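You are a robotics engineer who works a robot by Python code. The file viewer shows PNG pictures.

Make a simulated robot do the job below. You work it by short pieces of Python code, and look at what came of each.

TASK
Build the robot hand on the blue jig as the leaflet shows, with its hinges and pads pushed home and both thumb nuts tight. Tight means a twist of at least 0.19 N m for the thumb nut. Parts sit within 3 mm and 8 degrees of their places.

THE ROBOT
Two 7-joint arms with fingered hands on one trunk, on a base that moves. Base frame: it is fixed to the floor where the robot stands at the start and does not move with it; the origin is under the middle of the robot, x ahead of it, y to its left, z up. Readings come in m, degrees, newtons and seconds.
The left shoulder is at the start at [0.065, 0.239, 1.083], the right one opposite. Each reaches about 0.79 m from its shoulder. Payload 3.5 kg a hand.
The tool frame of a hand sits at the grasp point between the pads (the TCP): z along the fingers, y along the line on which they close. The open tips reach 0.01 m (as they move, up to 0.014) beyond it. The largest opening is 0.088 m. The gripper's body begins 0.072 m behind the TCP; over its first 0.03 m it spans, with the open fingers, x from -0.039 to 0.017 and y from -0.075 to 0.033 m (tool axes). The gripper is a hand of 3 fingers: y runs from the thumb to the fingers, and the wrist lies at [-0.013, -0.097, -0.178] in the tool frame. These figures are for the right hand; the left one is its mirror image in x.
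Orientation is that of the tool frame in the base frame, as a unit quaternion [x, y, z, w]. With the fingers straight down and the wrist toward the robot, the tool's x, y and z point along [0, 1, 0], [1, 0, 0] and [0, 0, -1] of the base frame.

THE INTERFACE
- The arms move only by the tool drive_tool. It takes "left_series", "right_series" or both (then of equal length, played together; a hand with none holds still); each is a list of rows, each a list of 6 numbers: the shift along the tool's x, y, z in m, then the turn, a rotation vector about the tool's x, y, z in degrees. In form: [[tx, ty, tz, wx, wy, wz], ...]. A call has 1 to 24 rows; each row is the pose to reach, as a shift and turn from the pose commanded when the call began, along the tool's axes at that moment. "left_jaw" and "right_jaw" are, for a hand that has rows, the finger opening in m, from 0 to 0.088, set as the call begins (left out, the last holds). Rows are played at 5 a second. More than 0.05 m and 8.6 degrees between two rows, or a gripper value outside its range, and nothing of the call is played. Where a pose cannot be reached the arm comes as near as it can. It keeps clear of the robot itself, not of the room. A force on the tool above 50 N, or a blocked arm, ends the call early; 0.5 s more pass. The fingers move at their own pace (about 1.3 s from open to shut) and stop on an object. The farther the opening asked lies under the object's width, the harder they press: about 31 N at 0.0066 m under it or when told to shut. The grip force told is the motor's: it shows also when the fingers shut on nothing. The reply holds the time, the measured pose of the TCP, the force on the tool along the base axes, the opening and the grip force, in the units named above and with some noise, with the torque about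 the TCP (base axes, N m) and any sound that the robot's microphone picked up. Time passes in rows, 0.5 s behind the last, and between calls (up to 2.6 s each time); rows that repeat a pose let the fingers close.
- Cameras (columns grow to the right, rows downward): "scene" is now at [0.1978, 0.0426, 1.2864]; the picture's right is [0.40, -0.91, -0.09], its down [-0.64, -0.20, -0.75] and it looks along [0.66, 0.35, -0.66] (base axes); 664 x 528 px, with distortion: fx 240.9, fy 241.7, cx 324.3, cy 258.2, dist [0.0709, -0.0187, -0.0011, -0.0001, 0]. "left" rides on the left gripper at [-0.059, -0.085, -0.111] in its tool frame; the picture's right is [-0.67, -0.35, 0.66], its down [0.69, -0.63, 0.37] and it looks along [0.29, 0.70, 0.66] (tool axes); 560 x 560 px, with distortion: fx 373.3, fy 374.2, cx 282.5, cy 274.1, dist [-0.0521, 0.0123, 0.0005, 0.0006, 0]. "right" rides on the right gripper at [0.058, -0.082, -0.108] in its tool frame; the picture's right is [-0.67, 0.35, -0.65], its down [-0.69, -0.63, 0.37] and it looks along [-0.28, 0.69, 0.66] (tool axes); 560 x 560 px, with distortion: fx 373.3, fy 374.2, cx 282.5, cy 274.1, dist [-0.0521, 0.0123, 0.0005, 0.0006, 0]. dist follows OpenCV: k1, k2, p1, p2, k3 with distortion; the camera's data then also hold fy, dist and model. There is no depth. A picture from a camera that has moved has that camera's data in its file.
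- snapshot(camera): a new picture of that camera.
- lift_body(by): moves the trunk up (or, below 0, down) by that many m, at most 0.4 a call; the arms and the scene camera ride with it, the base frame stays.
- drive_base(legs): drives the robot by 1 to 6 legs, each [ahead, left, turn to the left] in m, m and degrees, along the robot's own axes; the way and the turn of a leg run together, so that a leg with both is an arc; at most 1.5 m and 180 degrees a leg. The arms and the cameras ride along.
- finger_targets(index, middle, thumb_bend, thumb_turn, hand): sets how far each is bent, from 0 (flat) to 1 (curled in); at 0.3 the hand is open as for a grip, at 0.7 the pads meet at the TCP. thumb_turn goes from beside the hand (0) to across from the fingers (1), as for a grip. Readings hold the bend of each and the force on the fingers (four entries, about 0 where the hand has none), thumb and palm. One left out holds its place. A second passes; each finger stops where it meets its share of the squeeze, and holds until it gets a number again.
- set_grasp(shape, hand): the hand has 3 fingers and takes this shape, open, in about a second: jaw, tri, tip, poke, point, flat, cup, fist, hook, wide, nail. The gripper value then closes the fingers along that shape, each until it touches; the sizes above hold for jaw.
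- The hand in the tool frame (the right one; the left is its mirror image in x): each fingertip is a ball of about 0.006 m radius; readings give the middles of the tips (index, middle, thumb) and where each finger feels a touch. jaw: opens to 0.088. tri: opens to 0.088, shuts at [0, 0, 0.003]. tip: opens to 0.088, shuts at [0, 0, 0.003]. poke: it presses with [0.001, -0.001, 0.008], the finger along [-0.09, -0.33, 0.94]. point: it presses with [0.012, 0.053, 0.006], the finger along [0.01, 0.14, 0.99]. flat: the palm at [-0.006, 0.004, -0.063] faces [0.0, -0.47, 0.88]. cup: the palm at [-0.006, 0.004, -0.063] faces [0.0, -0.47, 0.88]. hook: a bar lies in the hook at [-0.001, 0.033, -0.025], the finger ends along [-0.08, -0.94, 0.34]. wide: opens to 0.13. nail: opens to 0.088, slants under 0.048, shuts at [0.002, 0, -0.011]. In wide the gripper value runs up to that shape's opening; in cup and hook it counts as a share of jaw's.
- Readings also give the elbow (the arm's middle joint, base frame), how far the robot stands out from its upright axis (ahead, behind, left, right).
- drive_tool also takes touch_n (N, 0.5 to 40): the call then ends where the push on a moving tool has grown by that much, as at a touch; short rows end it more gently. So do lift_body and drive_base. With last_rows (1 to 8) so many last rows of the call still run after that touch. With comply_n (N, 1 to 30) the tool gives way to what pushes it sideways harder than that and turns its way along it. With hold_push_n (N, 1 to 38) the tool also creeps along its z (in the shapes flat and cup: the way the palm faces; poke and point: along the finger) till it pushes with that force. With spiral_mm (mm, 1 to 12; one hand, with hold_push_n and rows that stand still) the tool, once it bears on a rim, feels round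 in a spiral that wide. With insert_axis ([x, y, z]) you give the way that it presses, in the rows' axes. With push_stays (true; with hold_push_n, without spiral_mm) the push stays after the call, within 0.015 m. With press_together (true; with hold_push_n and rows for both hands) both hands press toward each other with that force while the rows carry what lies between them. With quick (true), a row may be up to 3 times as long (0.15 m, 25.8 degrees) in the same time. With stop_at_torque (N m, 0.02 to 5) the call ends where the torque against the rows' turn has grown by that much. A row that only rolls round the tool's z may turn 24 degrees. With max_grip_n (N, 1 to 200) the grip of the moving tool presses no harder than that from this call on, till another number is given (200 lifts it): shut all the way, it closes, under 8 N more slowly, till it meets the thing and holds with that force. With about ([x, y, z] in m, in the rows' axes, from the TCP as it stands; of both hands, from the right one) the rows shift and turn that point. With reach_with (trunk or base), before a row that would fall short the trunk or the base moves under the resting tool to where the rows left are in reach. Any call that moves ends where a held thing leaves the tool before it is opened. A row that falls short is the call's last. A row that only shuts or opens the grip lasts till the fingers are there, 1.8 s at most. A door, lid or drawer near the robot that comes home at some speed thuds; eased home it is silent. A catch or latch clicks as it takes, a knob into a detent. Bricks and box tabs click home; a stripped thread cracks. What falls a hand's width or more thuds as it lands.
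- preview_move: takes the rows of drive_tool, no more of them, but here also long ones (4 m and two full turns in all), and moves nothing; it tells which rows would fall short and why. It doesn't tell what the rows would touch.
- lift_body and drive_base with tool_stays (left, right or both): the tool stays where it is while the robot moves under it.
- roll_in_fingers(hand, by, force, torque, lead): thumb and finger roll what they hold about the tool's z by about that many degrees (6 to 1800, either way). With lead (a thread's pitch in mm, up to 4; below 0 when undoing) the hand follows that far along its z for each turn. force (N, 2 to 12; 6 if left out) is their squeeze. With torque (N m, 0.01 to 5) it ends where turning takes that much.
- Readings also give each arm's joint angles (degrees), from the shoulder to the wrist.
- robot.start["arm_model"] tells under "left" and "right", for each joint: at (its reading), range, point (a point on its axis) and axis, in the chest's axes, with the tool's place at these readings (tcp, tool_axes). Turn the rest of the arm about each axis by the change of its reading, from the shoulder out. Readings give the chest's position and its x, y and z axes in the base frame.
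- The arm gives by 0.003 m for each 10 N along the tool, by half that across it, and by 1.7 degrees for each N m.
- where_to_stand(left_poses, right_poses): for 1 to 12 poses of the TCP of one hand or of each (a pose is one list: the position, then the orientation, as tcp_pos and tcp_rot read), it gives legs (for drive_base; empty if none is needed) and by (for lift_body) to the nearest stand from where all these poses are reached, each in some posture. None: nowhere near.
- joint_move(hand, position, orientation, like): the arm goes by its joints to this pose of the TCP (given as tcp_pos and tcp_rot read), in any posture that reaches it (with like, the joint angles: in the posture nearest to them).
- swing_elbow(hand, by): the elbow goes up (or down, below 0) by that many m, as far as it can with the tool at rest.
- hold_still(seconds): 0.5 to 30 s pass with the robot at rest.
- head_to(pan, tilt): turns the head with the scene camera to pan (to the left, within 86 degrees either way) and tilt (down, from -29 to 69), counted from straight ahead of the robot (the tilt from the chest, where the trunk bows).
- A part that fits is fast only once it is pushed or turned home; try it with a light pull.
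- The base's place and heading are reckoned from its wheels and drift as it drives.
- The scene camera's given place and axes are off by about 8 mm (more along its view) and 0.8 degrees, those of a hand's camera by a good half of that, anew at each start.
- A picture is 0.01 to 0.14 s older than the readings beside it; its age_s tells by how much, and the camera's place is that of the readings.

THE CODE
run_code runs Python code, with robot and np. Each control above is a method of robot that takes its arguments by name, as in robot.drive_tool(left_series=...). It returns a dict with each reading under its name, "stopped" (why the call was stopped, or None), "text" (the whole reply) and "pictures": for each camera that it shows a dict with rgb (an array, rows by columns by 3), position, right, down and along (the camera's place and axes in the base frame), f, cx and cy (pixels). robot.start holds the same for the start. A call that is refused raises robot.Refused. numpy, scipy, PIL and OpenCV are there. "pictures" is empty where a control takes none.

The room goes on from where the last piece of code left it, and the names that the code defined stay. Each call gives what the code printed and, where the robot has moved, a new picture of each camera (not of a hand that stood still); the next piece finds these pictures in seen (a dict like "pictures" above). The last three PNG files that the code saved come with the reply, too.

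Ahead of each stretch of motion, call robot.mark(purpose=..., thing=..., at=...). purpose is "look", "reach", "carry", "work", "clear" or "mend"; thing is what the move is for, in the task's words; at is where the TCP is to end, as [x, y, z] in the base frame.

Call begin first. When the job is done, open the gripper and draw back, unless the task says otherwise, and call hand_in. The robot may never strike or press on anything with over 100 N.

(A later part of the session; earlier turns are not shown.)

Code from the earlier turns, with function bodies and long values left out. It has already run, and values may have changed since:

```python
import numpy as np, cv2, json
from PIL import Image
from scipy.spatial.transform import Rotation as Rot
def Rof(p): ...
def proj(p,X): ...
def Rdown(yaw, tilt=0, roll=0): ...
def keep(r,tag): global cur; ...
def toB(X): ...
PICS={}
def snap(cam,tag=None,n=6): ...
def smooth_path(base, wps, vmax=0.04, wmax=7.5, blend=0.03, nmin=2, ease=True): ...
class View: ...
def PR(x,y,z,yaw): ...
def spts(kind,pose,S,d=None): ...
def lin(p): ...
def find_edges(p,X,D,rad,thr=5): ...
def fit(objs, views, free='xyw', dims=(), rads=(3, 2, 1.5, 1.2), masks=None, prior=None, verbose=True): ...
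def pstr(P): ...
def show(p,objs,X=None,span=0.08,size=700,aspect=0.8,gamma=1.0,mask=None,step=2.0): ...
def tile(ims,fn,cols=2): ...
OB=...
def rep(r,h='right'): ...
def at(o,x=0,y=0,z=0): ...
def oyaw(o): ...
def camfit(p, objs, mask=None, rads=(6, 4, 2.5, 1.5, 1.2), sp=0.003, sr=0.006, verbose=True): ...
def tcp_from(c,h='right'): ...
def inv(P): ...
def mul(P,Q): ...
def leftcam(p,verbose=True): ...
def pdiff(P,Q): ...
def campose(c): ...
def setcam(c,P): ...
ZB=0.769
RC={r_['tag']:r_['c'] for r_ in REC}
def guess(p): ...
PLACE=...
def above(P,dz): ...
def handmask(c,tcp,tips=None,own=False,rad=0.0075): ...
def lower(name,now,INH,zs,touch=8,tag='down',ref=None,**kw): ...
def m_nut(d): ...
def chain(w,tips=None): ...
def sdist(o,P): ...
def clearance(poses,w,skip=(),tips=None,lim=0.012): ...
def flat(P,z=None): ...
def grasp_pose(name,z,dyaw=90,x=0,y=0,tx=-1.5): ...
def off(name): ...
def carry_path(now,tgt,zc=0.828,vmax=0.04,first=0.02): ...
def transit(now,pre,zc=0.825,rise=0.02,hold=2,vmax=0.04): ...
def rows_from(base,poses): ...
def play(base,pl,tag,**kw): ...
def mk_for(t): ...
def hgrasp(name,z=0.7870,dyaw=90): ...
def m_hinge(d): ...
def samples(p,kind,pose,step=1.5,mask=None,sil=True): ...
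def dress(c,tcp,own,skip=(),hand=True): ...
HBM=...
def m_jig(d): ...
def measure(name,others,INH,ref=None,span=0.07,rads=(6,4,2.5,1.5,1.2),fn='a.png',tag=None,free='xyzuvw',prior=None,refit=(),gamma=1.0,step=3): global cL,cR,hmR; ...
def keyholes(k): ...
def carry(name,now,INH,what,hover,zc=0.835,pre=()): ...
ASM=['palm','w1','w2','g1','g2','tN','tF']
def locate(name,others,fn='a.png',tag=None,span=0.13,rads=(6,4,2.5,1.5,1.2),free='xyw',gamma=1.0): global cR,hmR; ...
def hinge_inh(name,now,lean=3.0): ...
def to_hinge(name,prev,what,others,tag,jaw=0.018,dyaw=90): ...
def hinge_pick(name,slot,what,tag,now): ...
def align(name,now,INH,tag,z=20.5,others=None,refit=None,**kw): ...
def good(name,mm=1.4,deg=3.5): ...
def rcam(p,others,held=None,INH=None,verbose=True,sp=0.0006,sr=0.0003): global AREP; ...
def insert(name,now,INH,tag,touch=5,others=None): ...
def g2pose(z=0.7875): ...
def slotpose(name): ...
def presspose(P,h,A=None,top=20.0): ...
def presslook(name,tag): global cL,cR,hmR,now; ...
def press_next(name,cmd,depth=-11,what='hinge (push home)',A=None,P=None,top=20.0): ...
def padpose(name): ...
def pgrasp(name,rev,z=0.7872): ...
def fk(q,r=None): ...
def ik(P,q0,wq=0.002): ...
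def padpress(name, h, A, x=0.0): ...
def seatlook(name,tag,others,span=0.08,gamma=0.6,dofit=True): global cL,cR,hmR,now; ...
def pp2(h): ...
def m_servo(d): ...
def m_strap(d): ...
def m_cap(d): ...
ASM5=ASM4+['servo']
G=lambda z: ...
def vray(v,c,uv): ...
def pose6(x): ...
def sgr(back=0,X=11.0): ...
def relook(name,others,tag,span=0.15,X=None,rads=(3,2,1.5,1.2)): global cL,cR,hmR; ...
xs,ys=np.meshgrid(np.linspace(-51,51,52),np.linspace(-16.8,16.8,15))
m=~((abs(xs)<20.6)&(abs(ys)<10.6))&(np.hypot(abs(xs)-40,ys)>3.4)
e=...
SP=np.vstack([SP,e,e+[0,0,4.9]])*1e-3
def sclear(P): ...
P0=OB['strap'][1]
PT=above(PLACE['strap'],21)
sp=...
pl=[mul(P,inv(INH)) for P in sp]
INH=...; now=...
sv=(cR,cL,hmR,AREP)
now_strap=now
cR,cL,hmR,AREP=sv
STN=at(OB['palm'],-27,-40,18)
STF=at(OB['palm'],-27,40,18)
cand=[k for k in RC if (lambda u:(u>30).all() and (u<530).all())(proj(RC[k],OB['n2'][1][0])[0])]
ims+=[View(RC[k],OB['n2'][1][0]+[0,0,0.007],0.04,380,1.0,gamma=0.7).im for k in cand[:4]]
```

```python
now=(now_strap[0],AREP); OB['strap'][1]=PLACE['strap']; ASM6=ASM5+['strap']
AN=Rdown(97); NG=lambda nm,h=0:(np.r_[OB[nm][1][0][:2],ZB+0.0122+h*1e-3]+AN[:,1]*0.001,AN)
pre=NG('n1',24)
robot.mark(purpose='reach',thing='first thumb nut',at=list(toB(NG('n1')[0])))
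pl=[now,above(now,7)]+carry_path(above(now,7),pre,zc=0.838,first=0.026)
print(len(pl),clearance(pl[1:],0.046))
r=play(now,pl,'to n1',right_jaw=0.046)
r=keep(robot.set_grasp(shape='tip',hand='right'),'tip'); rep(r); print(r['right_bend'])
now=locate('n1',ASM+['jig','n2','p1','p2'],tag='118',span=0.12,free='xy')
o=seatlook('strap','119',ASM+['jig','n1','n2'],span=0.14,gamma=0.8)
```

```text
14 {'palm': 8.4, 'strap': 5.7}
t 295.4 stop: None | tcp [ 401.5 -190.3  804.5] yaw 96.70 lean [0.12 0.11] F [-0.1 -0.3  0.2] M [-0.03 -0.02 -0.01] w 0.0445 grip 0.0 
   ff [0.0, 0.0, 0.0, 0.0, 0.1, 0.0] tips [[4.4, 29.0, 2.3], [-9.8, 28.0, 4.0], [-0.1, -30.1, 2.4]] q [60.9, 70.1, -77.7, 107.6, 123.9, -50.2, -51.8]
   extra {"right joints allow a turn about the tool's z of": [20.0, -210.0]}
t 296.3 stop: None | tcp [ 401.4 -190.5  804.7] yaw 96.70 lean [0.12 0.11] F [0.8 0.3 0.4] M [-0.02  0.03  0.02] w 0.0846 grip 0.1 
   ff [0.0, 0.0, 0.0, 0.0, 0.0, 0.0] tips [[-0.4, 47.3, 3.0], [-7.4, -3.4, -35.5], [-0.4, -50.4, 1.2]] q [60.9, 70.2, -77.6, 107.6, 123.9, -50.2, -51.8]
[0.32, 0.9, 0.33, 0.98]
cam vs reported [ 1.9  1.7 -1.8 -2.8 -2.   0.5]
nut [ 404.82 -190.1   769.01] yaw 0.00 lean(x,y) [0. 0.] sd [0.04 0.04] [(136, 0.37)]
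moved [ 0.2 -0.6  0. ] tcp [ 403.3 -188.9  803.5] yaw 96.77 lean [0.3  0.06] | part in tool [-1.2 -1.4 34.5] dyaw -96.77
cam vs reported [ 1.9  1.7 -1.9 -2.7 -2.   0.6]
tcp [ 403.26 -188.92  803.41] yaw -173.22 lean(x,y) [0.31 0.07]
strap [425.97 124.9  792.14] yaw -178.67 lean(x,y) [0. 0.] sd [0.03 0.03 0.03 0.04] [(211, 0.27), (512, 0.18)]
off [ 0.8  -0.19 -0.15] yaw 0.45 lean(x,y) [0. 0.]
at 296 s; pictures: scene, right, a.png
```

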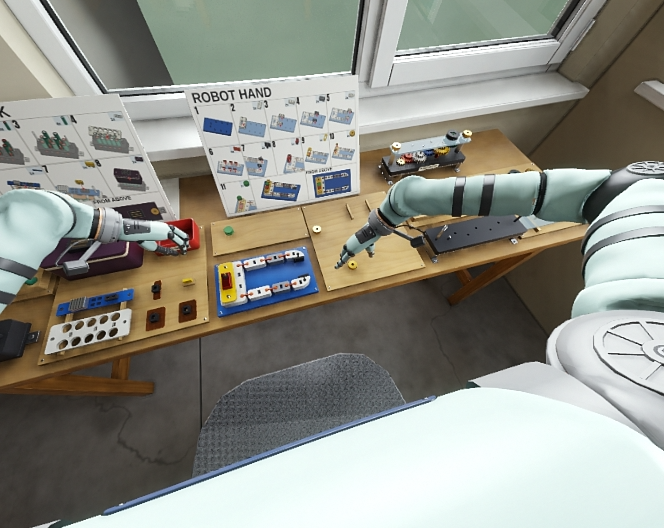

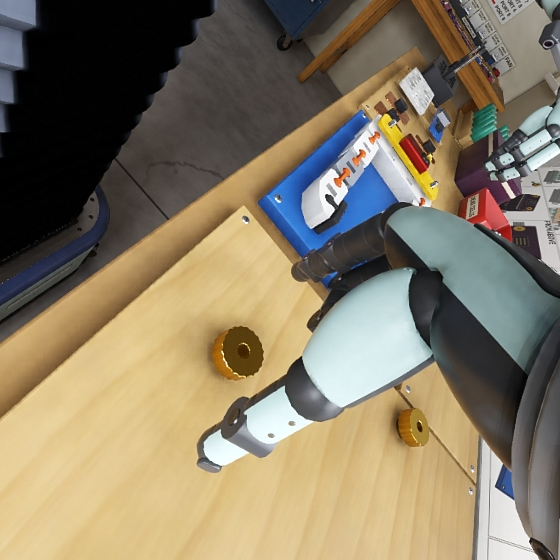

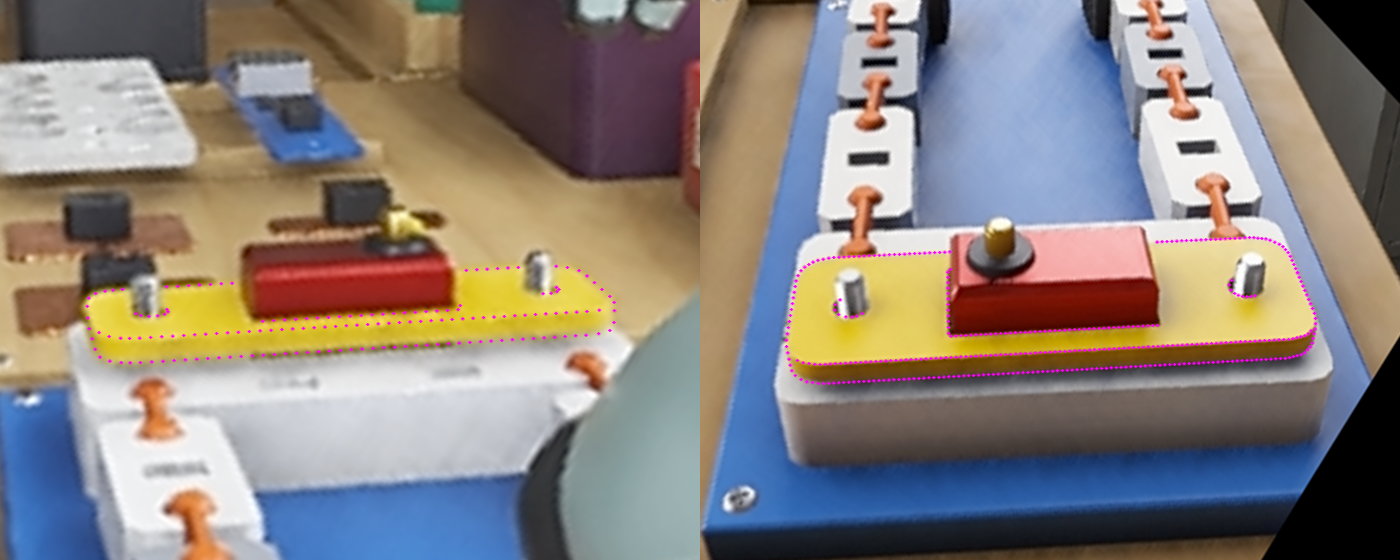

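```python
OB['strap'][1]=o[1]; now=(now[0],AREP)
NG=lambda nm,h=0:(np.r_[OB[nm][1][0][:2],ZB+0.0120+h*1e-3]+AN[:,1]*0.001,AN)
r=play(now,[NG('n1',h) for h in(19,12,5,0)],'down n1',right_jaw=0.036); print(r['right_bend'])
now=locate('n1',ASM+['jig','n2','p1','p2'],tag='120',span=0.08,free='xy')
```

```text
t 297.6 stop: None | tcp [ 403.9 -189.6  780.6] yaw 97.17 lean [0.13 0.22] F [-0.5  0.   0.6] M [ 0.04 -0.02 -0.01] w 0.0371 grip 0.1 
   ff [0.0, 0.0, 0.0, 0.1, 0.0, 0.0] tips [[-0.8, 23.2, 2.7], [-8.6, -3.4, -38.8], [0.1, -25.3, 2.2]] q [58.7, 67.2, -77.7, 104.1, 123.1, -49.7, -54.4]
   extra {"right joints allow a turn about the tool's z of": [20.0, -210.0]}
[0.54, 0.93, 0.52, 1.0]
cam vs reported [ 0.3  0.8 -0.2 -0.8 -1.6  0.5]
nut [ 404.6  -190.07  769.01] yaw 0.00 lean(x,y) [0. 0.] sd [0.03 0.04] [(152, 0.25)]
moved [-0.2  0.   0. ] tcp [ 404.7 -187.1  779.7] yaw 97.22 lean [0.22 0.09] | part in tool [ 0.5 -2.9 10.7] dyaw -97.22
at 298 s; pictures: scene, right, a.png
```

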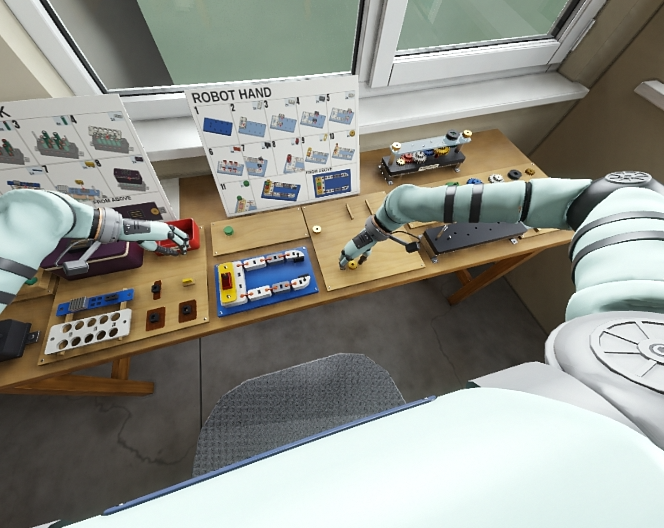

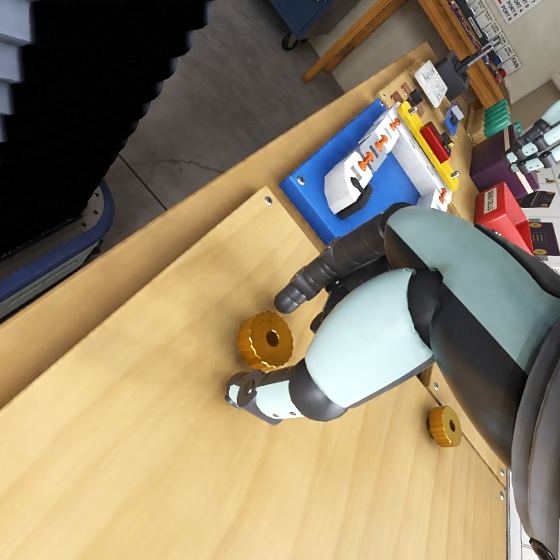

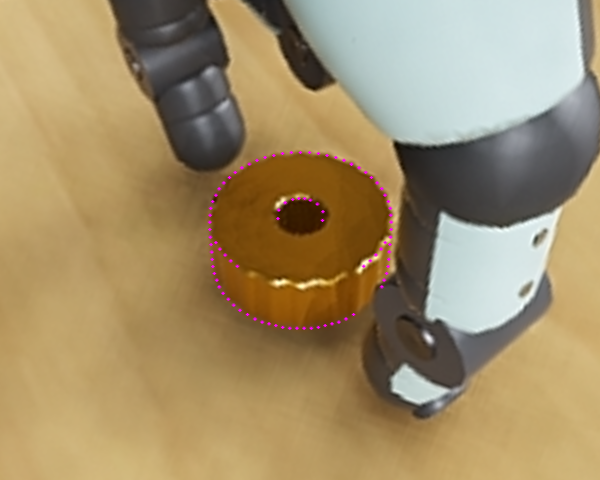

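```python
now=(now[0],AREP); ZS=OB['strap'][1][0][2]+0.0049
PLACE['n1']=(np.r_[STN[:2],ZS],np.eye(3)); PLACE['n2']=(np.r_[STF[:2],ZS],np.eye(3))
n2=(now[0]+now[1]@np.array([0.0007,-0.0018,-0.001]),now[1])
INH=(np.array([-0.0002,-0.001,0.0117]),AN.T)
pl=carry('n1',n2,INH,'first thumb nut',12.5,zc=0.836,pre=[n2]*3); print(len(pl))
r=play(now,pl,'carry n1',right_jaw=0.010,max_grip_n=10)
now,INH=measure('n1',ASM6,INH,tag='121',refit=[],gamma=0.8,span=0.07,free='xyzuv')
```

```text
target [0.3849 0.1254 0.8212] 97.0 [0. 0.]
16
t 302.0 stop: None | tcp [383.8 121.6 821.1] yaw 97.04 lean [ 0.11 -0.12] F [-0.2  0.1 -1.5] M [-0.01  0.02 -0.03] w 0.02 grip 10.2 
   ff [8.9, 0.0, 0.0, 0.1, 8.8, 0.1] tips [[1.6, 13.8, 2.6], [-7.5, -2.0, -49.2], [1.8, -16.0, 1.7]] q [82.3, 22.8, -86.6, 92.1, 95.7, -45.3, -2.2]
   extra {'right_touch': [[0.0011, 0.0112, 0.0027], None, [0.0004, -0.0124, 0.0017]], "right joints allow a turn about the tool's z of": [120.0, -100.0]}
cam vs reported [-12.7   8.6  -0.6 -44.3 -63.  -31.2]
nut [380.95 125.28 806.41] yaw -1.66 lean(x,y) [-4.45  1.96] sd [0.1  0.08 0.04 0.46 0.45] [(91, 0.26), (87, 0.5)]
OFF its place (W axes): [-4.22  0.81  9.38] yaw -1.66 lean(x,y) [-4.45  1.96] | tcp [379.9 125.1 819.7]
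   in tool [-0.3  0.7 13.3]
at 302 s; pictures: scene, right, a.png
```

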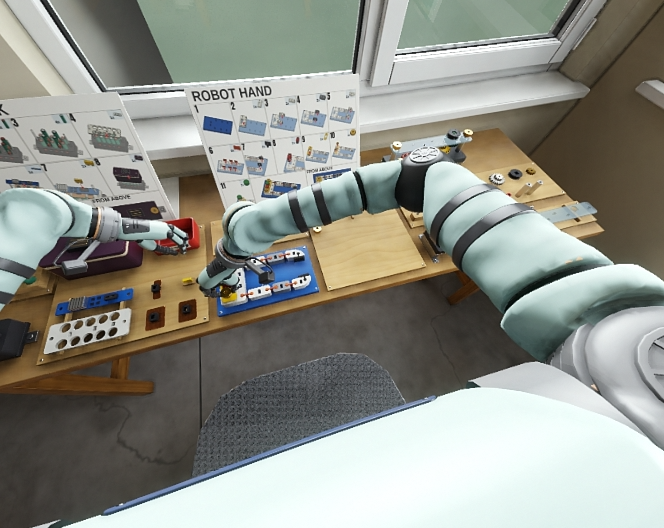

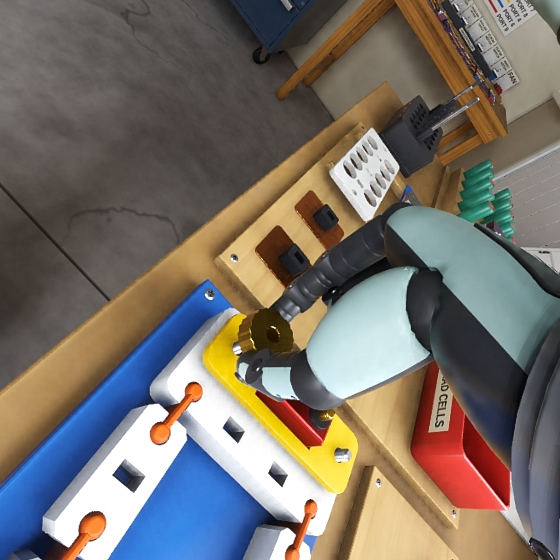

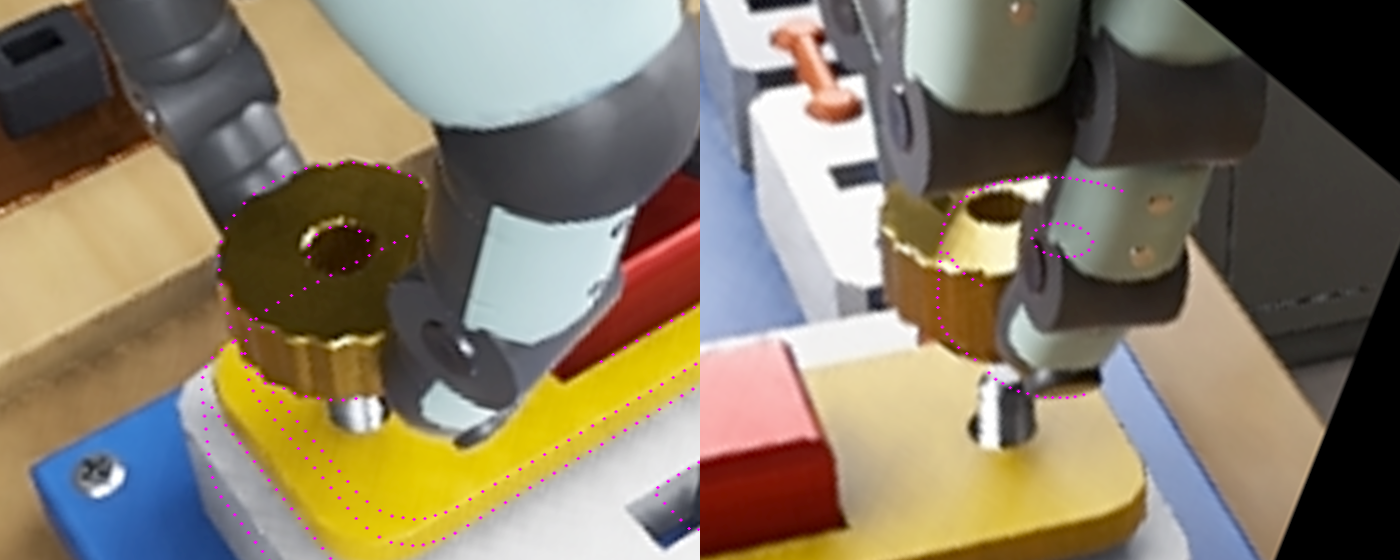

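```python
def camscore(c,objs,hm):
    XX=[];DD=[]
    for o in objs:
        S=samples(c,o[0],o[1],mask=hm)
        if len(S[0]): X,D=spts(o[0],o[1],S); XX.append(X); DD.append(D)
    X=np.vstack(XX); D=np.vstack(DD); e,n,w=find_edges(c,X,D,2); res=abs(((proj(c,X)-e)*n).sum(1))
    return float((w*np.exp(-(res/0.5)**2)).sum()/len(X)),X,D
def rcam(p,others,held=None,INH=None,verbose=True,sp=0.0006,sr=0.0003):
    global AREP
    c=guess(p); AREP=tcp_from(c)[1]
    if held is not None: held[1]=mul(tcp_from(c),INH)
    hm=handmask(c,tcp_from(c),own=True); objs=[OB[k] for k in others]
    c0=dress(c,tcp_from(c),True); lin(c0)
    _,X,D=camscore(c0,objs,hm); X=X[::2]; D=D[::2]; best=(-1,None)
    for dx in np.arange(-2,6.1,1.0):
        for dy in np.arange(-3,5.1,1.0):
            for dz in(-1.5,0.5):
                d=np.array([dx,dy,dz])*1e-3; e,n,w=find_edges(c0,X-d,D,1.5); res=abs(((proj(c0,X-d)-e)*n).sum(1))
                sc=(w*np.exp(-(res/1.0)**2)).sum()
                if sc>best[0]: best=(sc,d)
    c1=setcam(c,(c['position']+best[1],Rof(c)))
    if held is not None: held[1]=mul(tcp_from(c1),INH)
    c1=camfit(dress(c1,tcp_from(c1),True),objs,hm,rads=(3,2),sp=0.0015,sr=0.0003,verbose=False)
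    c2=camfit(setcam(c1,(c1['position'],Rof(c1))),objs,hm,rads=(1.5,1.2),sp=0.0015,sr=0.0003,verbose=False)
    if verbose: print('cam vs reported',pdiff(campose(c2),campose(c)).round(1),'start',(best[1]*1000).round(1),'score %.2f'%camscore(c2,objs,hm)[0])
    return c2,hm
INH=(np.array([0.001,-0.001,0.0117]),AN.T)
now,INH=measure('n1',ASM6,INH,tag='121',refit=[],gamma=0.8,span=0.07,free='xyzuv')
```

```text
cam vs reported [ 3.7 -1.   0.4  3.8  1.2  4. ] start [3.  0.  0.5] score 0.55
nut [385.22 122.87 809.55] yaw 0.32 lean(x,y) [-0.6   0.08] sd [0.08 0.09 0.03 0.49 0.36] [(94, 0.28), (71, 0.39)]
OFF its place (W axes): [ 0.04 -1.6  12.51] yaw 0.32 lean(x,y) [-0.6   0.08] | tcp [385.3 123.1 821.9]
   in tool [ 0.1 -0.3 12.3]
at 302 s; pictures: a.png
```

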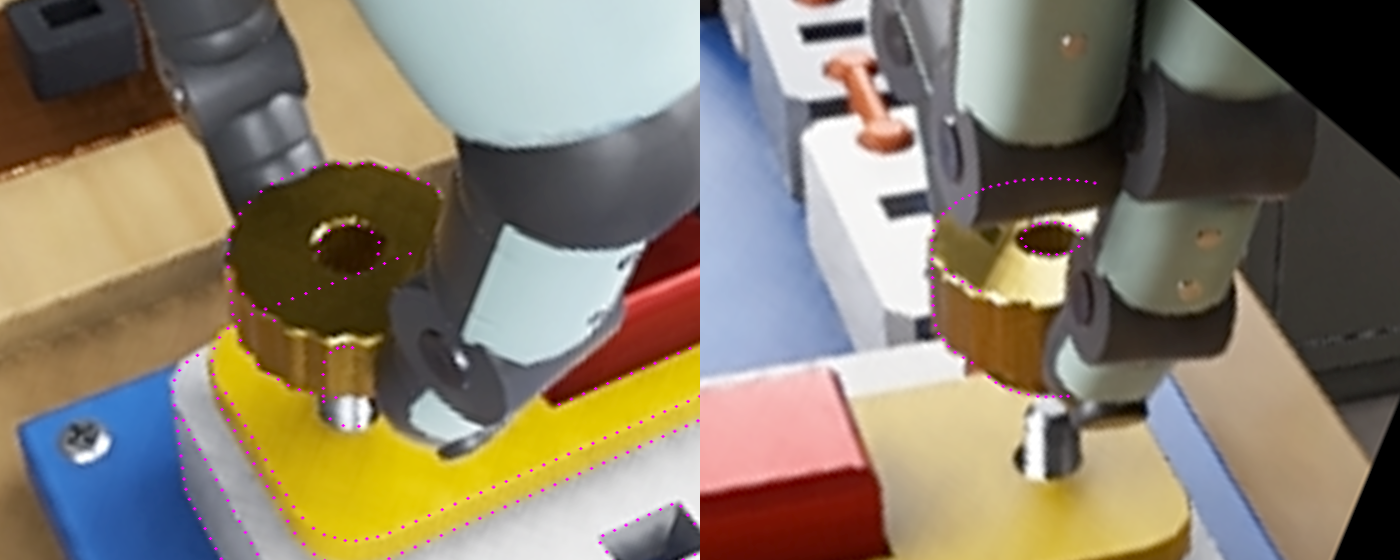

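```python
PLACE['n1']=(PLACE['n1'][0],Rot.from_euler('z',oyaw(OB['n1']),degrees=True).as_matrix())
now,INH=align('n1',now,INH,'122',z=9.6,others=ASM6,refit=[],gamma=0.8,span=0.07,free='xyzuv')
if np.linalg.norm(off('n1')[:2])<1.1:
    r,last=lower('n1',now,INH,[8.6,7.3,6,4.5,3,1.5,0],touch=3.5)
    now,INH=measure('n1',ASM6,INH,tag='123',rads=(3,2,1.5),span=0.07,gamma=0.8,free='xyzuv')
```

```text
t 302.7 stop: None | tcp [384.8 124.5 818.5] yaw 97.04 lean [-0.46  0.02] F [-1.   0.3  0. ] M [ 0.    0.02 -0.02] w 0.02 grip 9.7 
   ff [8.9, 0.1, 0.1, 0.0, 8.8, 0.1] tips [[1.6, 13.8, 2.6], [-7.5, -2.0, -49.2], [1.8, -16.0, 1.7]] q [81.9, 22.2, -86.5, 90.9, 96.8, -45.4, -3.4]
   extra {'right_touch': [[0.0012, 0.0116, 0.0028], None, [0.0002, -0.0124, 0.0022]], "right joints allow a turn about the tool's z of": [120.0, -90.0]}
cam vs reported [ 3.3 -0.9  0.6  0.5 -0.9  5.3] start [3.  0.  0.5] score 0.54
nut [385.35 124.69 806.58] yaw 0.35 lean(x,y) [0.77 0.29] sd [0.08 0.12 0.04 0.58 0.42] [(94, 0.28), (71, 0.39)]
OFF its place (W axes): [0.18 0.22 9.55] yaw 0.03 lean(x,y) [0.77 0.29] | tcp [385.7 124.9 819. ]
   in tool [ 0.3 -0.2 12.4]
t 304.6 stop: stopped in row 7 (right hand): the force on the tool changed by as much as was asked; the commanded pose now lies on the row's line, as far along as the tool got | tcp [385.5 124.1 812. ] yaw 97.15 lean [0.13 0.22] F [ 0.1  0.2 -0.4] M [-0.03 -0.03 -0.01] w 0.0207 grip 5.6 
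   ff [4.9, 0.1, 0.0, 0.1, 5.2, 0.0] tips [[0.7, 15.1, 2.7], [-7.5, -2.0, -49.2], [1.8, -16.0, 1.7]] q [81.1, 22.0, -86.8, 90.8, 95.0, -44.5, -3.4]
   extra {'right_touch': [[0.0008, 0.011, 0.0031], None, [-0.0003, -0.0116, 0.0016]], "right joints allow a turn about the tool's z of": [120.0, -90.0], 'stopped in row 7 (right hand)': "the force on the tool changed by as much as was asked; the commanded pose now lies on the row's line, as far along as the tool got"}
cam vs reported [ 2.2 -2.  -0.2  0.1 -3.9  7.4] start [ 2.  -1.   0.5] score 0.52
nut [384.95 124.92 800.04] yaw 0.52 lean(x,y) [ 1.45 -0.55] sd [0.1  0.1  0.05 0.52 0.45] [(93, 0.24), (73, 0.43)]
OFF its place (W axes): [-0.22  0.45  3.01] yaw 0.20 lean(x,y) [ 1.45 -0.55] | tcp [385.4 125.1 811.6]
   in tool [ 0.5 -0.2 11.5]
at 305 s; pictures: scene, right, a.png
```

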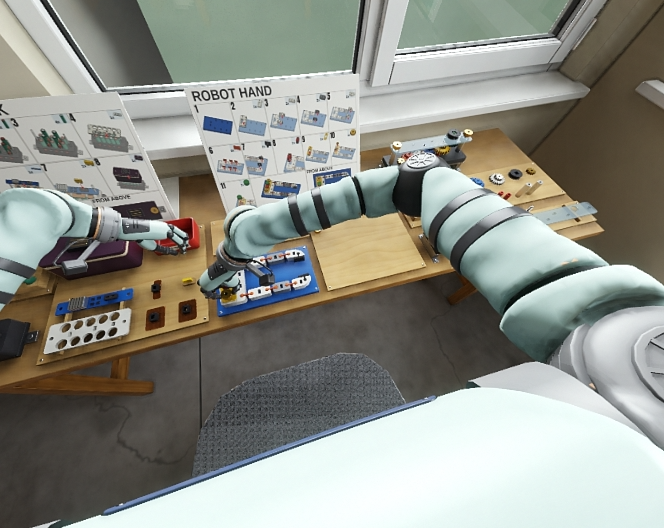

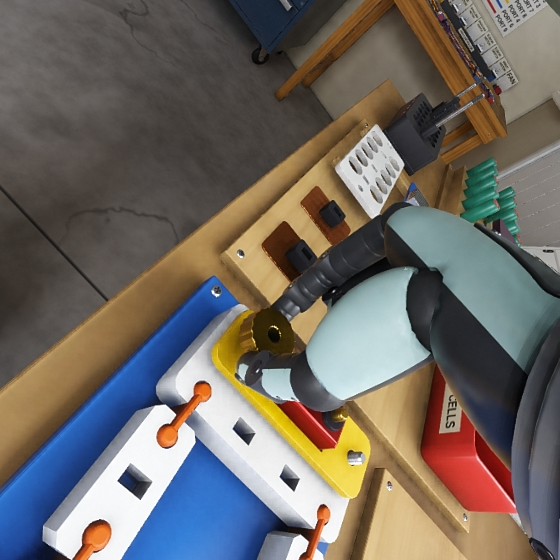

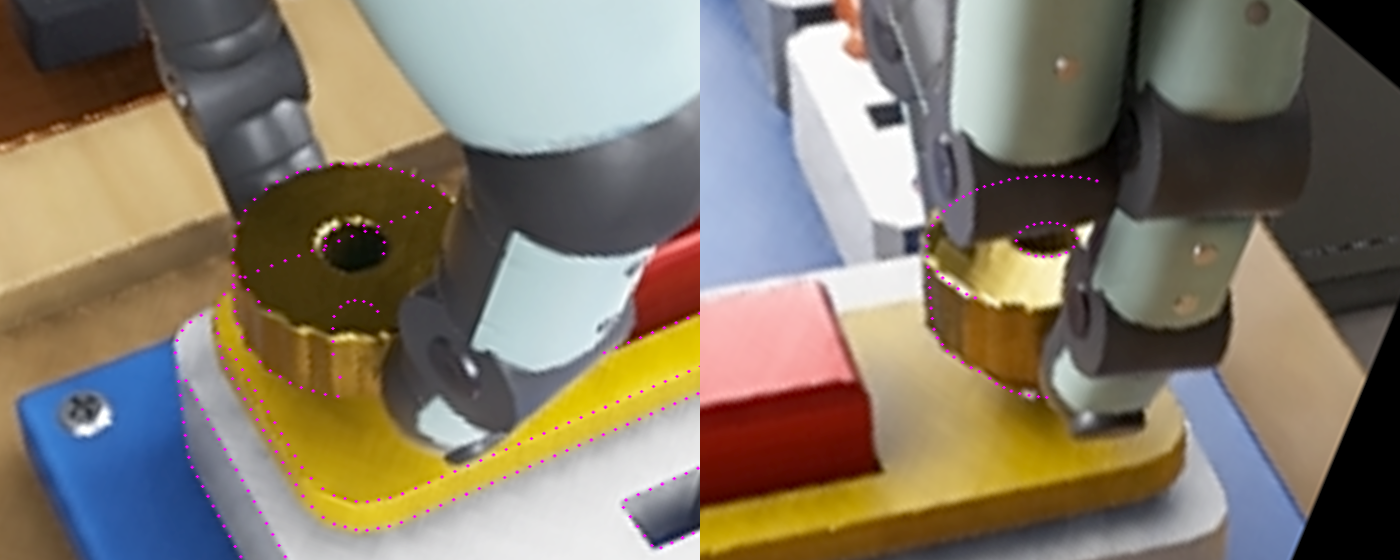

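```python
robot.mark(purpose='work',thing='first thumb nut (screw on)',at=list(toB(now[0]-[0,0,0.003])))
r=keep(robot.roll_in_fingers(hand='right',by=360,force=6,torque=0.25,lead=1.5),'roll'); rep(r); print(r['text'][-600:])
def nutlook(name,tag,fn='a.png'):
    global cR,cL,hmR,now
    pR=snap('right','R'+tag,8); pL=snap('left','L'+tag,8); o=OB[name]
    cR,hmR=rcam(pR,ASM6); cL=leftcam(pL,False); now=tcp_from(cR)
    c1=dress(cR,now,True,skip=[name]); c2=dress(cL,now,False,skip=[name])
    fit([o],[c1,c2],'xyzuv',masks=[HBM,None],rads=(4,3,2,1.5,1.2),prior={'x':0.7,'y':0.7,'u':2,'v':2})
    print('off',pstr((o[1][0]-PLACE[name][0],o[1][1])),'tcp',pstr(now),'in tool',(mul(inv(now),o[1])[0]*1000).round(1))
    tile([show(c1,[o],span=0.07,size=700,mask=HBM,gamma=0.8),show(c2,[o],span=0.07,size=700,gamma=0.8)],fn)
nutlook('n1','124')
```

```text
t 327.1 stop: None | tcp [383.3 123.6 811.4] yaw 97.15 lean [0.13 0.22] F [0.1 0.5 0.4] M [0.01 0.06 0.03] w 0.025 grip 0.1 
   ff [0.0, 0.1, 0.0, 0.0, 0.0, 0.0] tips [[7.6, 17.6, 3.3], [-7.1, -1.4, -43.2], [-6.5, -16.7, 3.4]] q [81.0, 21.9, -86.8, 90.6, 94.9, -44.5, -3.5]
   extra {'fingers rolled': 358.0, 'strokes': 11}
5, 0.61, 1.0]
right_finger forces: [0.0, 0.1, 0.0, 0.0, 0.0, 0.0]
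right_fingertips: [[0.0076, 0.0176, 0.0033], [-0.0071, -0.0014, -0.0432], [-0.0065, -0.0167, 0.0034]]
right_joint angles: [81.0, 21.9, -86.8, 90.6, 94.9, -44.5, -3.5]
right_elbow: [0.4668, 0.2801, 1.0749]
trunk travel left (down, up): [-0.227, 0.227]
robot x, y, heading: [0.0575, 0.4387, 13.0]
stands out: [0.551, 0.233, 0.523, 0.315]
chest position: [0.0736, 0.4441, 1.1502]
chest axes: [[0.9648, 0.2223, -0.1405], [-0.2247, 0.9744, -0.0012], [0.1366, 0.0327, 0.9901]]
head pan, tilt: [-15.1, 51.9]
fingers rolled: 358.0
strokes: 11
cam vs reported [ 3.  -1.1 -3.1  1.9 -8.2  7.6] start [ 3.  -1.  -1.5] score 0.46
nut [384.94 124.46 798.86] yaw 0.51 lean(x,y) [1.44 0.21] sd [0.08 0.09 0.04 0.35 0.33] [(117, 0.3), (88, 0.5)]
off [-0.23 -0.01  1.83] yaw 0.51 lean(x,y) [1.44 0.21] tcp [385.2  125.57 809.67] yaw -172.36 lean(x,y) [0.63 0.42] in tool [ 0.5 -1.1 10.8]
at 327 s; pictures: scene, right, a.png
```

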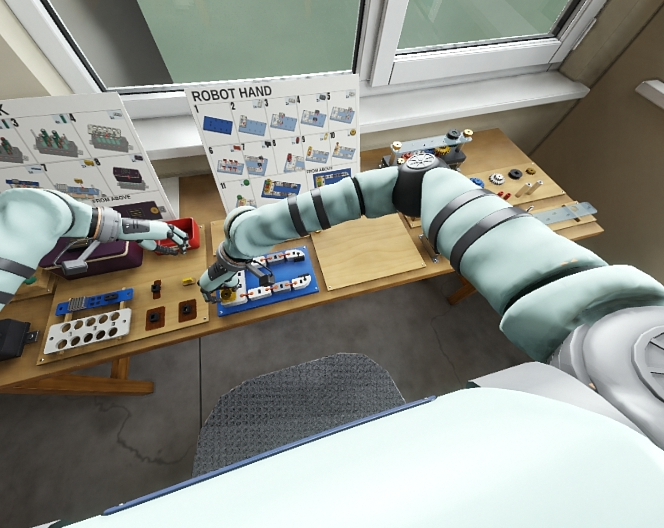

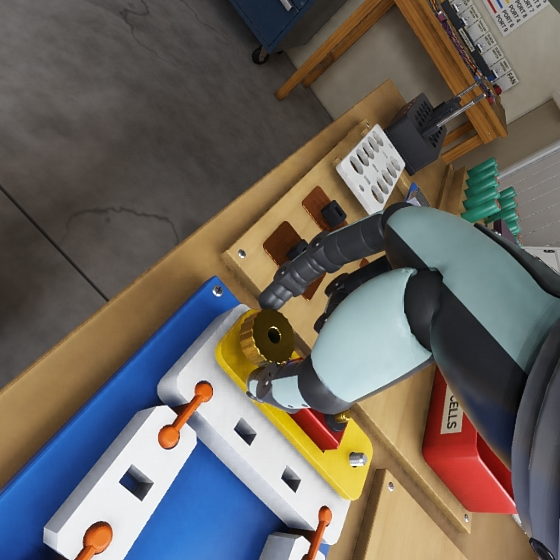

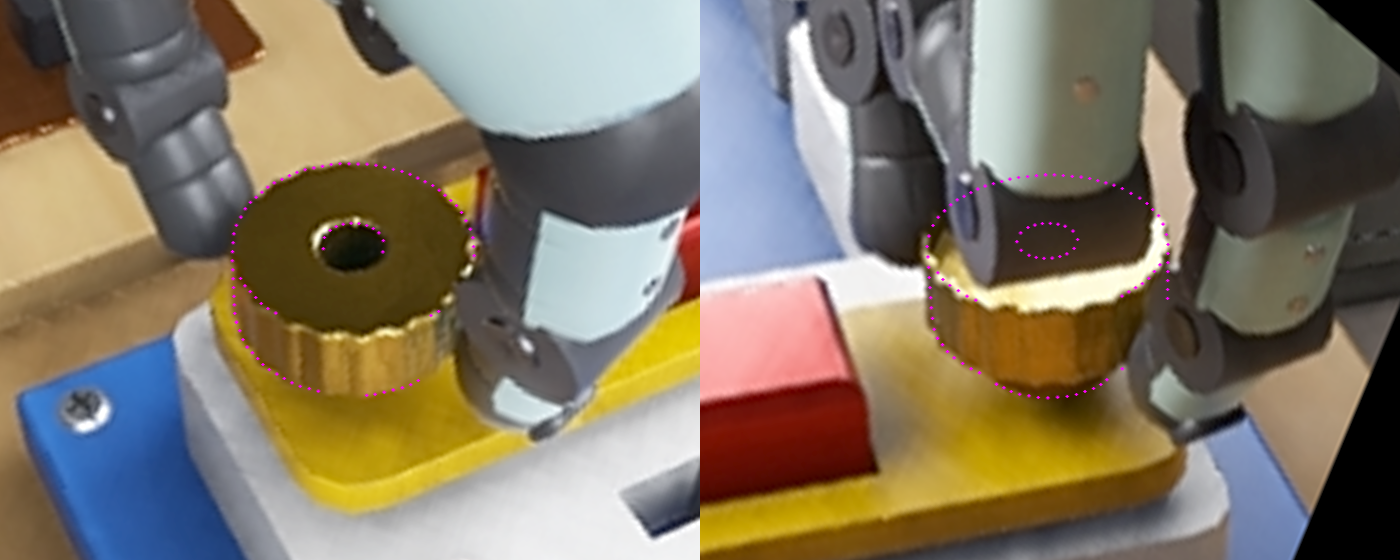

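```python
r=keep(robot.roll_in_fingers(hand='right',by=950,force=6,torque=0.26,lead=1.1),'roll'); rep(r); print(r['text'][-350:])
nutlook('n1','125')
```

```text
t 380.9 stop: None | tcp [384.4 123.5 808. ] yaw 97.15 lean [0.13 0.22] F [ 0.4  0.3 -0.4] M [ 0.    0.02 -0.01] w 0.0195 grip 0.1 
   ff [0.1, 0.0, 0.1, 0.0, 0.0, 0.0] tips [[6.0, 19.0, 3.6], [-7.1, -1.4, -43.2], [-6.3, -18.0, 3.5]] q [80.6, 21.7, -86.9, 90.2, 94.7, -44.3, -3.9]
   extra {'left_mean force': [0.03, 0.1, 0.03], 'right_mean force': [0.72, -0.8, 0.28], 'fingers rolled': 952.0, 'strokes': 26}
4676, 0.2783, 1.072]
trunk travel left (down, up): [-0.227, 0.227]
robot x, y, heading: [0.0575, 0.4387, 13.0]
stands out: [0.551, 0.233, 0.523, 0.315]
chest position: [0.0738, 0.4441, 1.1502]
chest axes: [[0.9648, 0.2223, -0.1406], [-0.2247, 0.9744, -0.0012], [0.1367, 0.0327, 0.9901]]
head pan, tilt: [-15.1, 51.9]
fingers rolled: 952.0
strokes: 26
cam vs reported [ 1.7 -1.6 -1.   1.2 -5.7 13.2] start [ 1.  -1.   0.5] score 0.41
nut [384.72 124.19 796.46] yaw 0.49 lean(x,y) [1.33 0.92] sd [0.09 0.11 0.07 0.5  0.39] [(125, 0.31), (63, 0.5)]
off [-0.45 -0.27 -0.58] yaw 0.49 lean(x,y) [1.33 0.92] tcp [385.09 125.28 806.99] yaw -172.21 lean(x,y) [0.38 0.39] in tool [ 0.6 -1.1 10.5]
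at 381 s; pictures: scene, right, a.png
```

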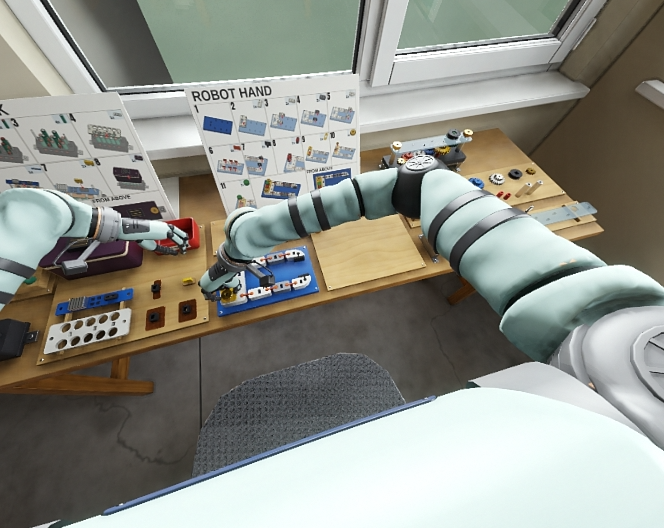

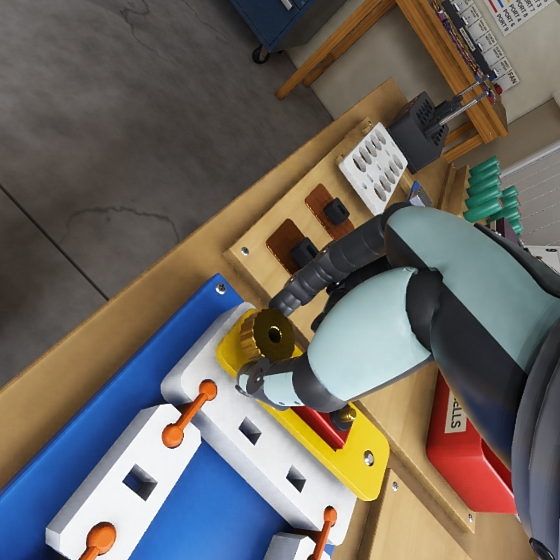

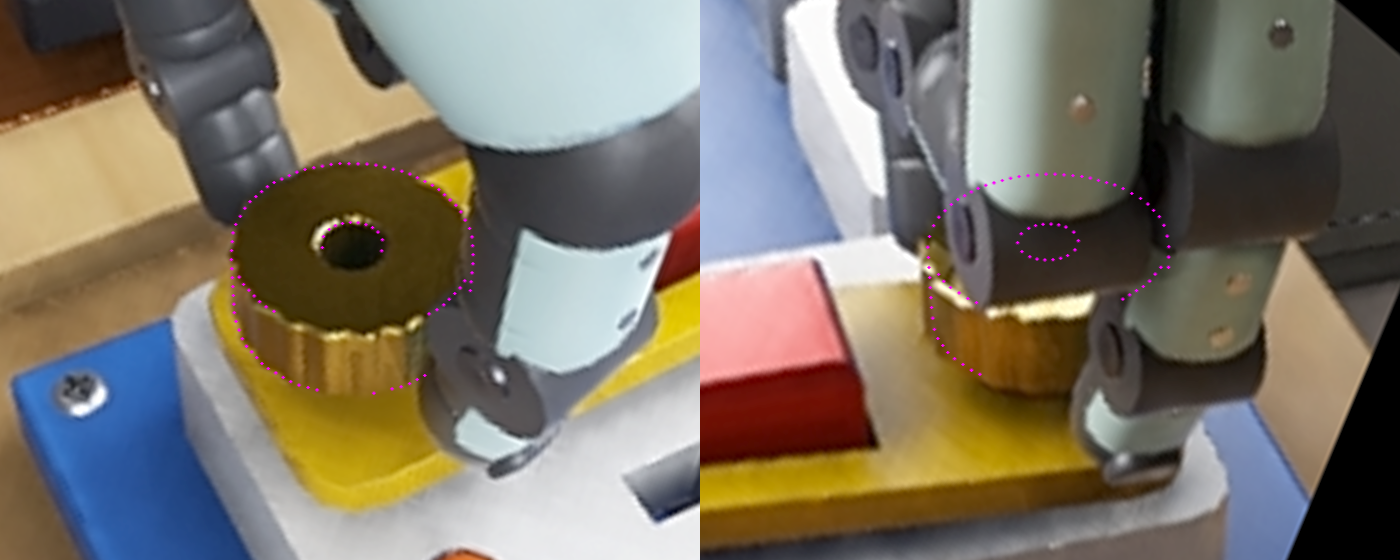

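```python
ASM7=['palm','w1','w2','g1','g2','h3','h4','h5','h6','jig']
def fulllook(tag,nuts=('n1',),fn='a.png',span=0.14):
    global cR,cL,hmR,now
    pR=snap('right','R'+tag,12); pL=snap('left','L'+tag,12)
    cR,hmR=rcam(pR,ASM7); cL=leftcam(pL,False); now=tcp_from(cR); print('tcp',pstr(now))
    for name in ('strap',)+tuple(nuts):
        o=OB[name]; c1=dress(cR,now,True,skip=[name]); c2=dress(cL,now,False,skip=[name])
        if name=='strap': fit([o],[c1,c2],'xyzuvw',masks=[HBM,None],rads=(7,5,3,2,1.5,1.2),verbose=False); print('strap off',pstr((o[1][0]-PLACE[name][0],o[1][1]@PLACE[name][1].T)),'top at studs',[round((at(o,s*40,0,4.9)[2]-ZS)*1000,2) for s in(1,-1)])
        else: fit([o],[c1,c2],'xyzuv',masks=[HBM,None],rads=(4,3,2,1.5,1.2),prior={'x':0.7,'y':0.7,'u':2,'v':2},verbose=False); print(name,'off',pstr((o[1][0]-PLACE[name][0],o[1][1])),'in tool',(mul(inv(now),o[1])[0]*1000).round(1))
    os=[OB[k] for k in('strap',)+tuple(nuts)]; X=PLACE['strap'][0]+[0,0,0.005]
    tile([show(dress(cR,now,True),os,X=X,span=span,size=800,mask=HBM,gamma=0.8),show(dress(cL,now,False),os,X=X,span=span,size=800,gamma=0.8)],fn)
fulllook('126')
Image.fromarray(View(cL,PLACE['strap'][0],0.13,1400,0.55,gamma=0.8).im).save('b.png')
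```

```text
cam vs reported [ 1.7 -1.8 -1.   2.8 -5.  13.1] start [ 1.  -1.   0.5] score 0.51
tcp [385.1  125.22 807.11] yaw -172.22 lean(x,y) [0.34 0.48]
strap off [-0.07  1.92  0.59] yaw 2.52 lean(x,y) [-1.19 -4.53] top at studs [np.float64(-0.3), np.float64(1.74)]
n1 off [-0.1   0.48 -1.23] yaw 0.50 lean(x,y) [0.77 0.39] in tool [ 0.1 -0.3 11.3]
at 381 s; pictures: a.png, b.png
```

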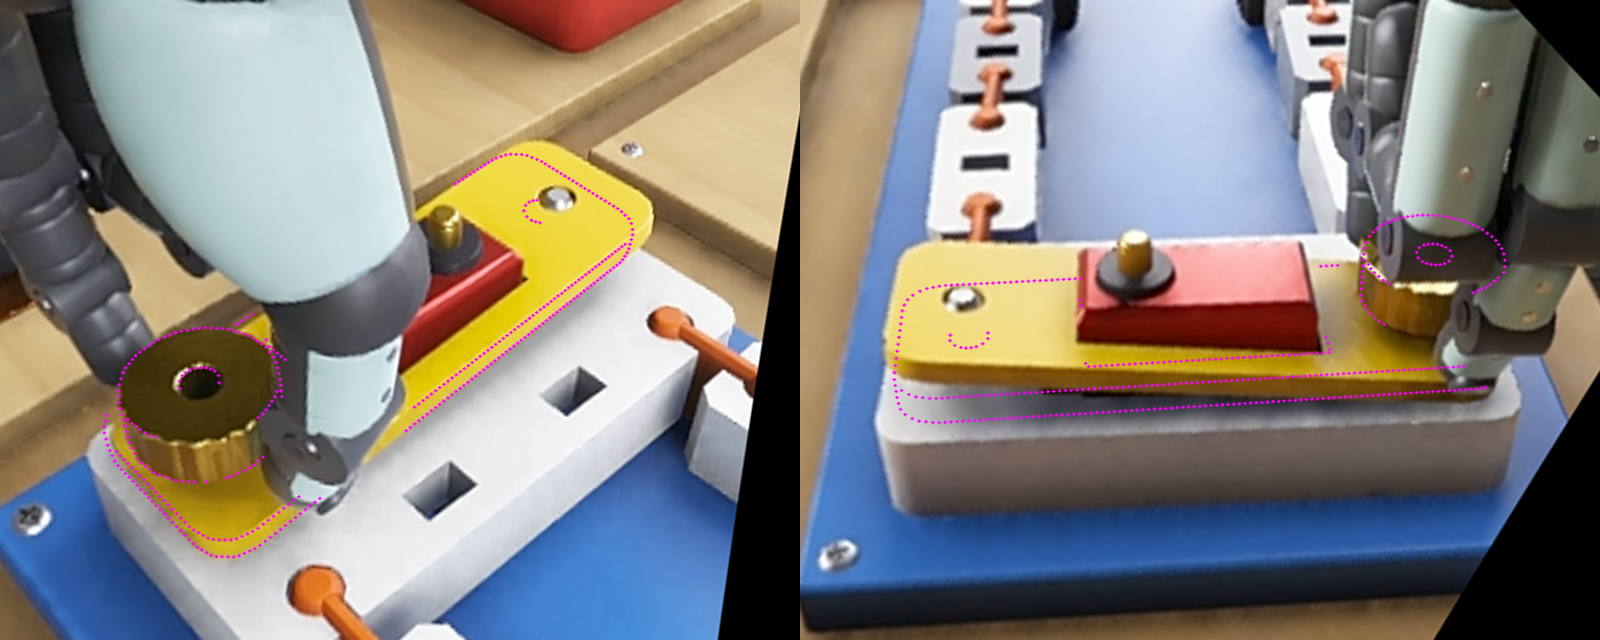

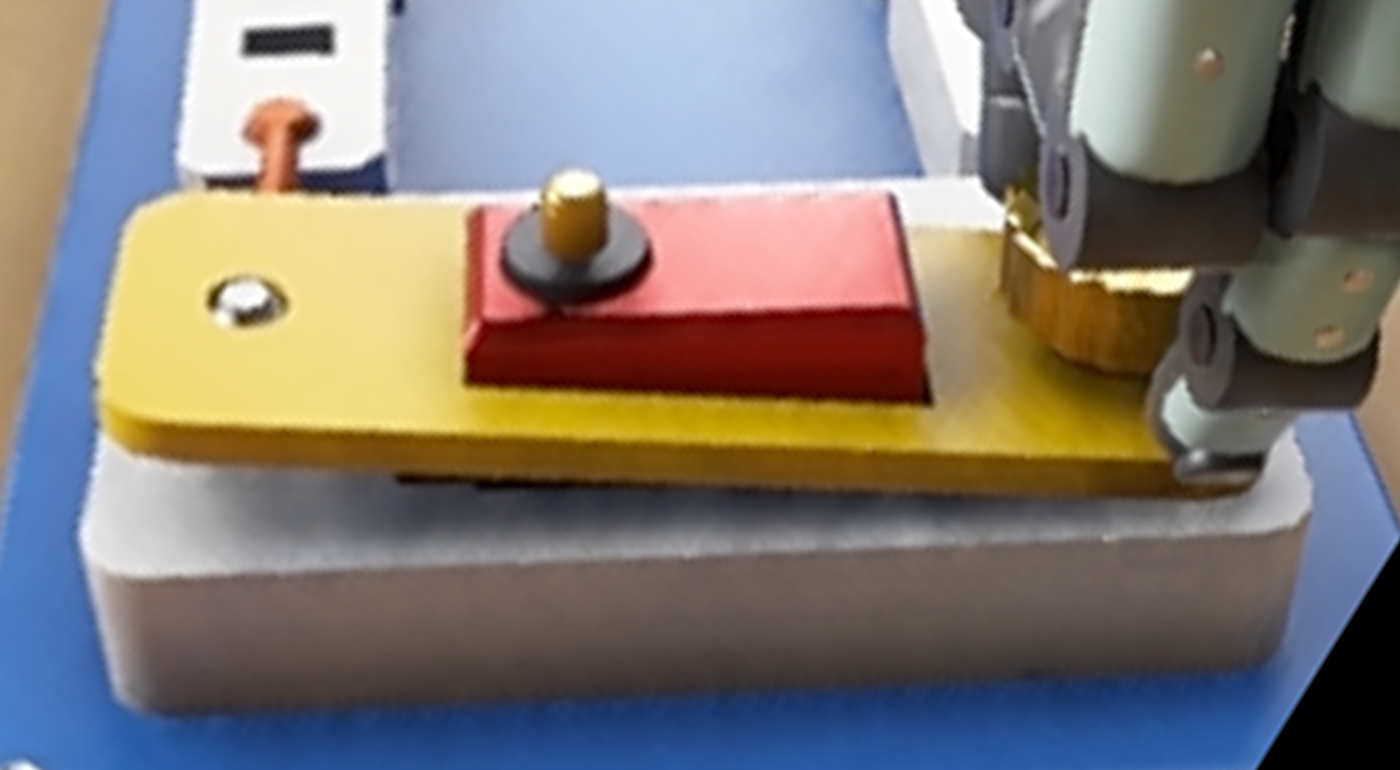

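```python
piv=mul(PLACE['strap'],PR(0.0268,0,0,0)); Ry=Rot.from_rotvec(PLACE['strap'][1][:,1]*np.radians(6)).as_matrix()
o=OB['strap']; o[1]=(piv[0]+Ry@(PLACE['strap'][0]-piv[0]),Ry@PLACE['strap'][1]); print(pstr(o[1]),at(o,40,0,4.9),at(o,-40,0,4.9))
c1=dress(cR,now,True,skip=['strap']); c2=dress(cL,now,False,skip=['strap'])
fit([o],[c1,c2],'xyzuvw',masks=[HBM,None],rads=(4,3,2,1.5,1.2)); print([ (x,round((at(o,x,0,0)[2]-PLACE['strap'][0][2])*1000,2)) for x in(52,40,32.5,26.8,0,-40)])
fulllook('126')
```

```text
[425.02 125.09 795.09] yaw -179.11 lean(x,y) [-5.99 -0.09] [0.3847 0.1245 0.7958] [0.4643 0.1257 0.8041]
strap [425.57 125.02 794.96] yaw -179.47 lean(x,y) [-6.25  0.38] sd [0.04 0.02 0.02 0.08 0.03 0.02] [(406, 0.21), (425, 0.22)]
[(52, np.float64(-2.98)), (40, np.float64(-1.68)), (32.5, np.float64(-0.86)), (26.8, np.float64(-0.24)), (0, np.float64(2.68)), (-40, np.float64(7.04))]
cam vs reported [ 1.8 -1.8 -1.   2.5 -4.9 13.2] start [ 1.  -1.   0.5] score 0.51
tcp [385.1  125.23 807.09] yaw -172.22 lean(x,y) [0.34 0.47]
strap off [ 0.39 -0.08  2.68] yaw -0.36 lean(x,y) [-6.24  0.4 ] top at studs [np.float64(-1.56), np.float64(7.15)]
n1 off [ 0.02  0.48 -1.31] yaw 0.50 lean(x,y) [0.55 0.54] in tool [ 0.  -0.4 11.4]
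at 381 s; pictures: a.png
```

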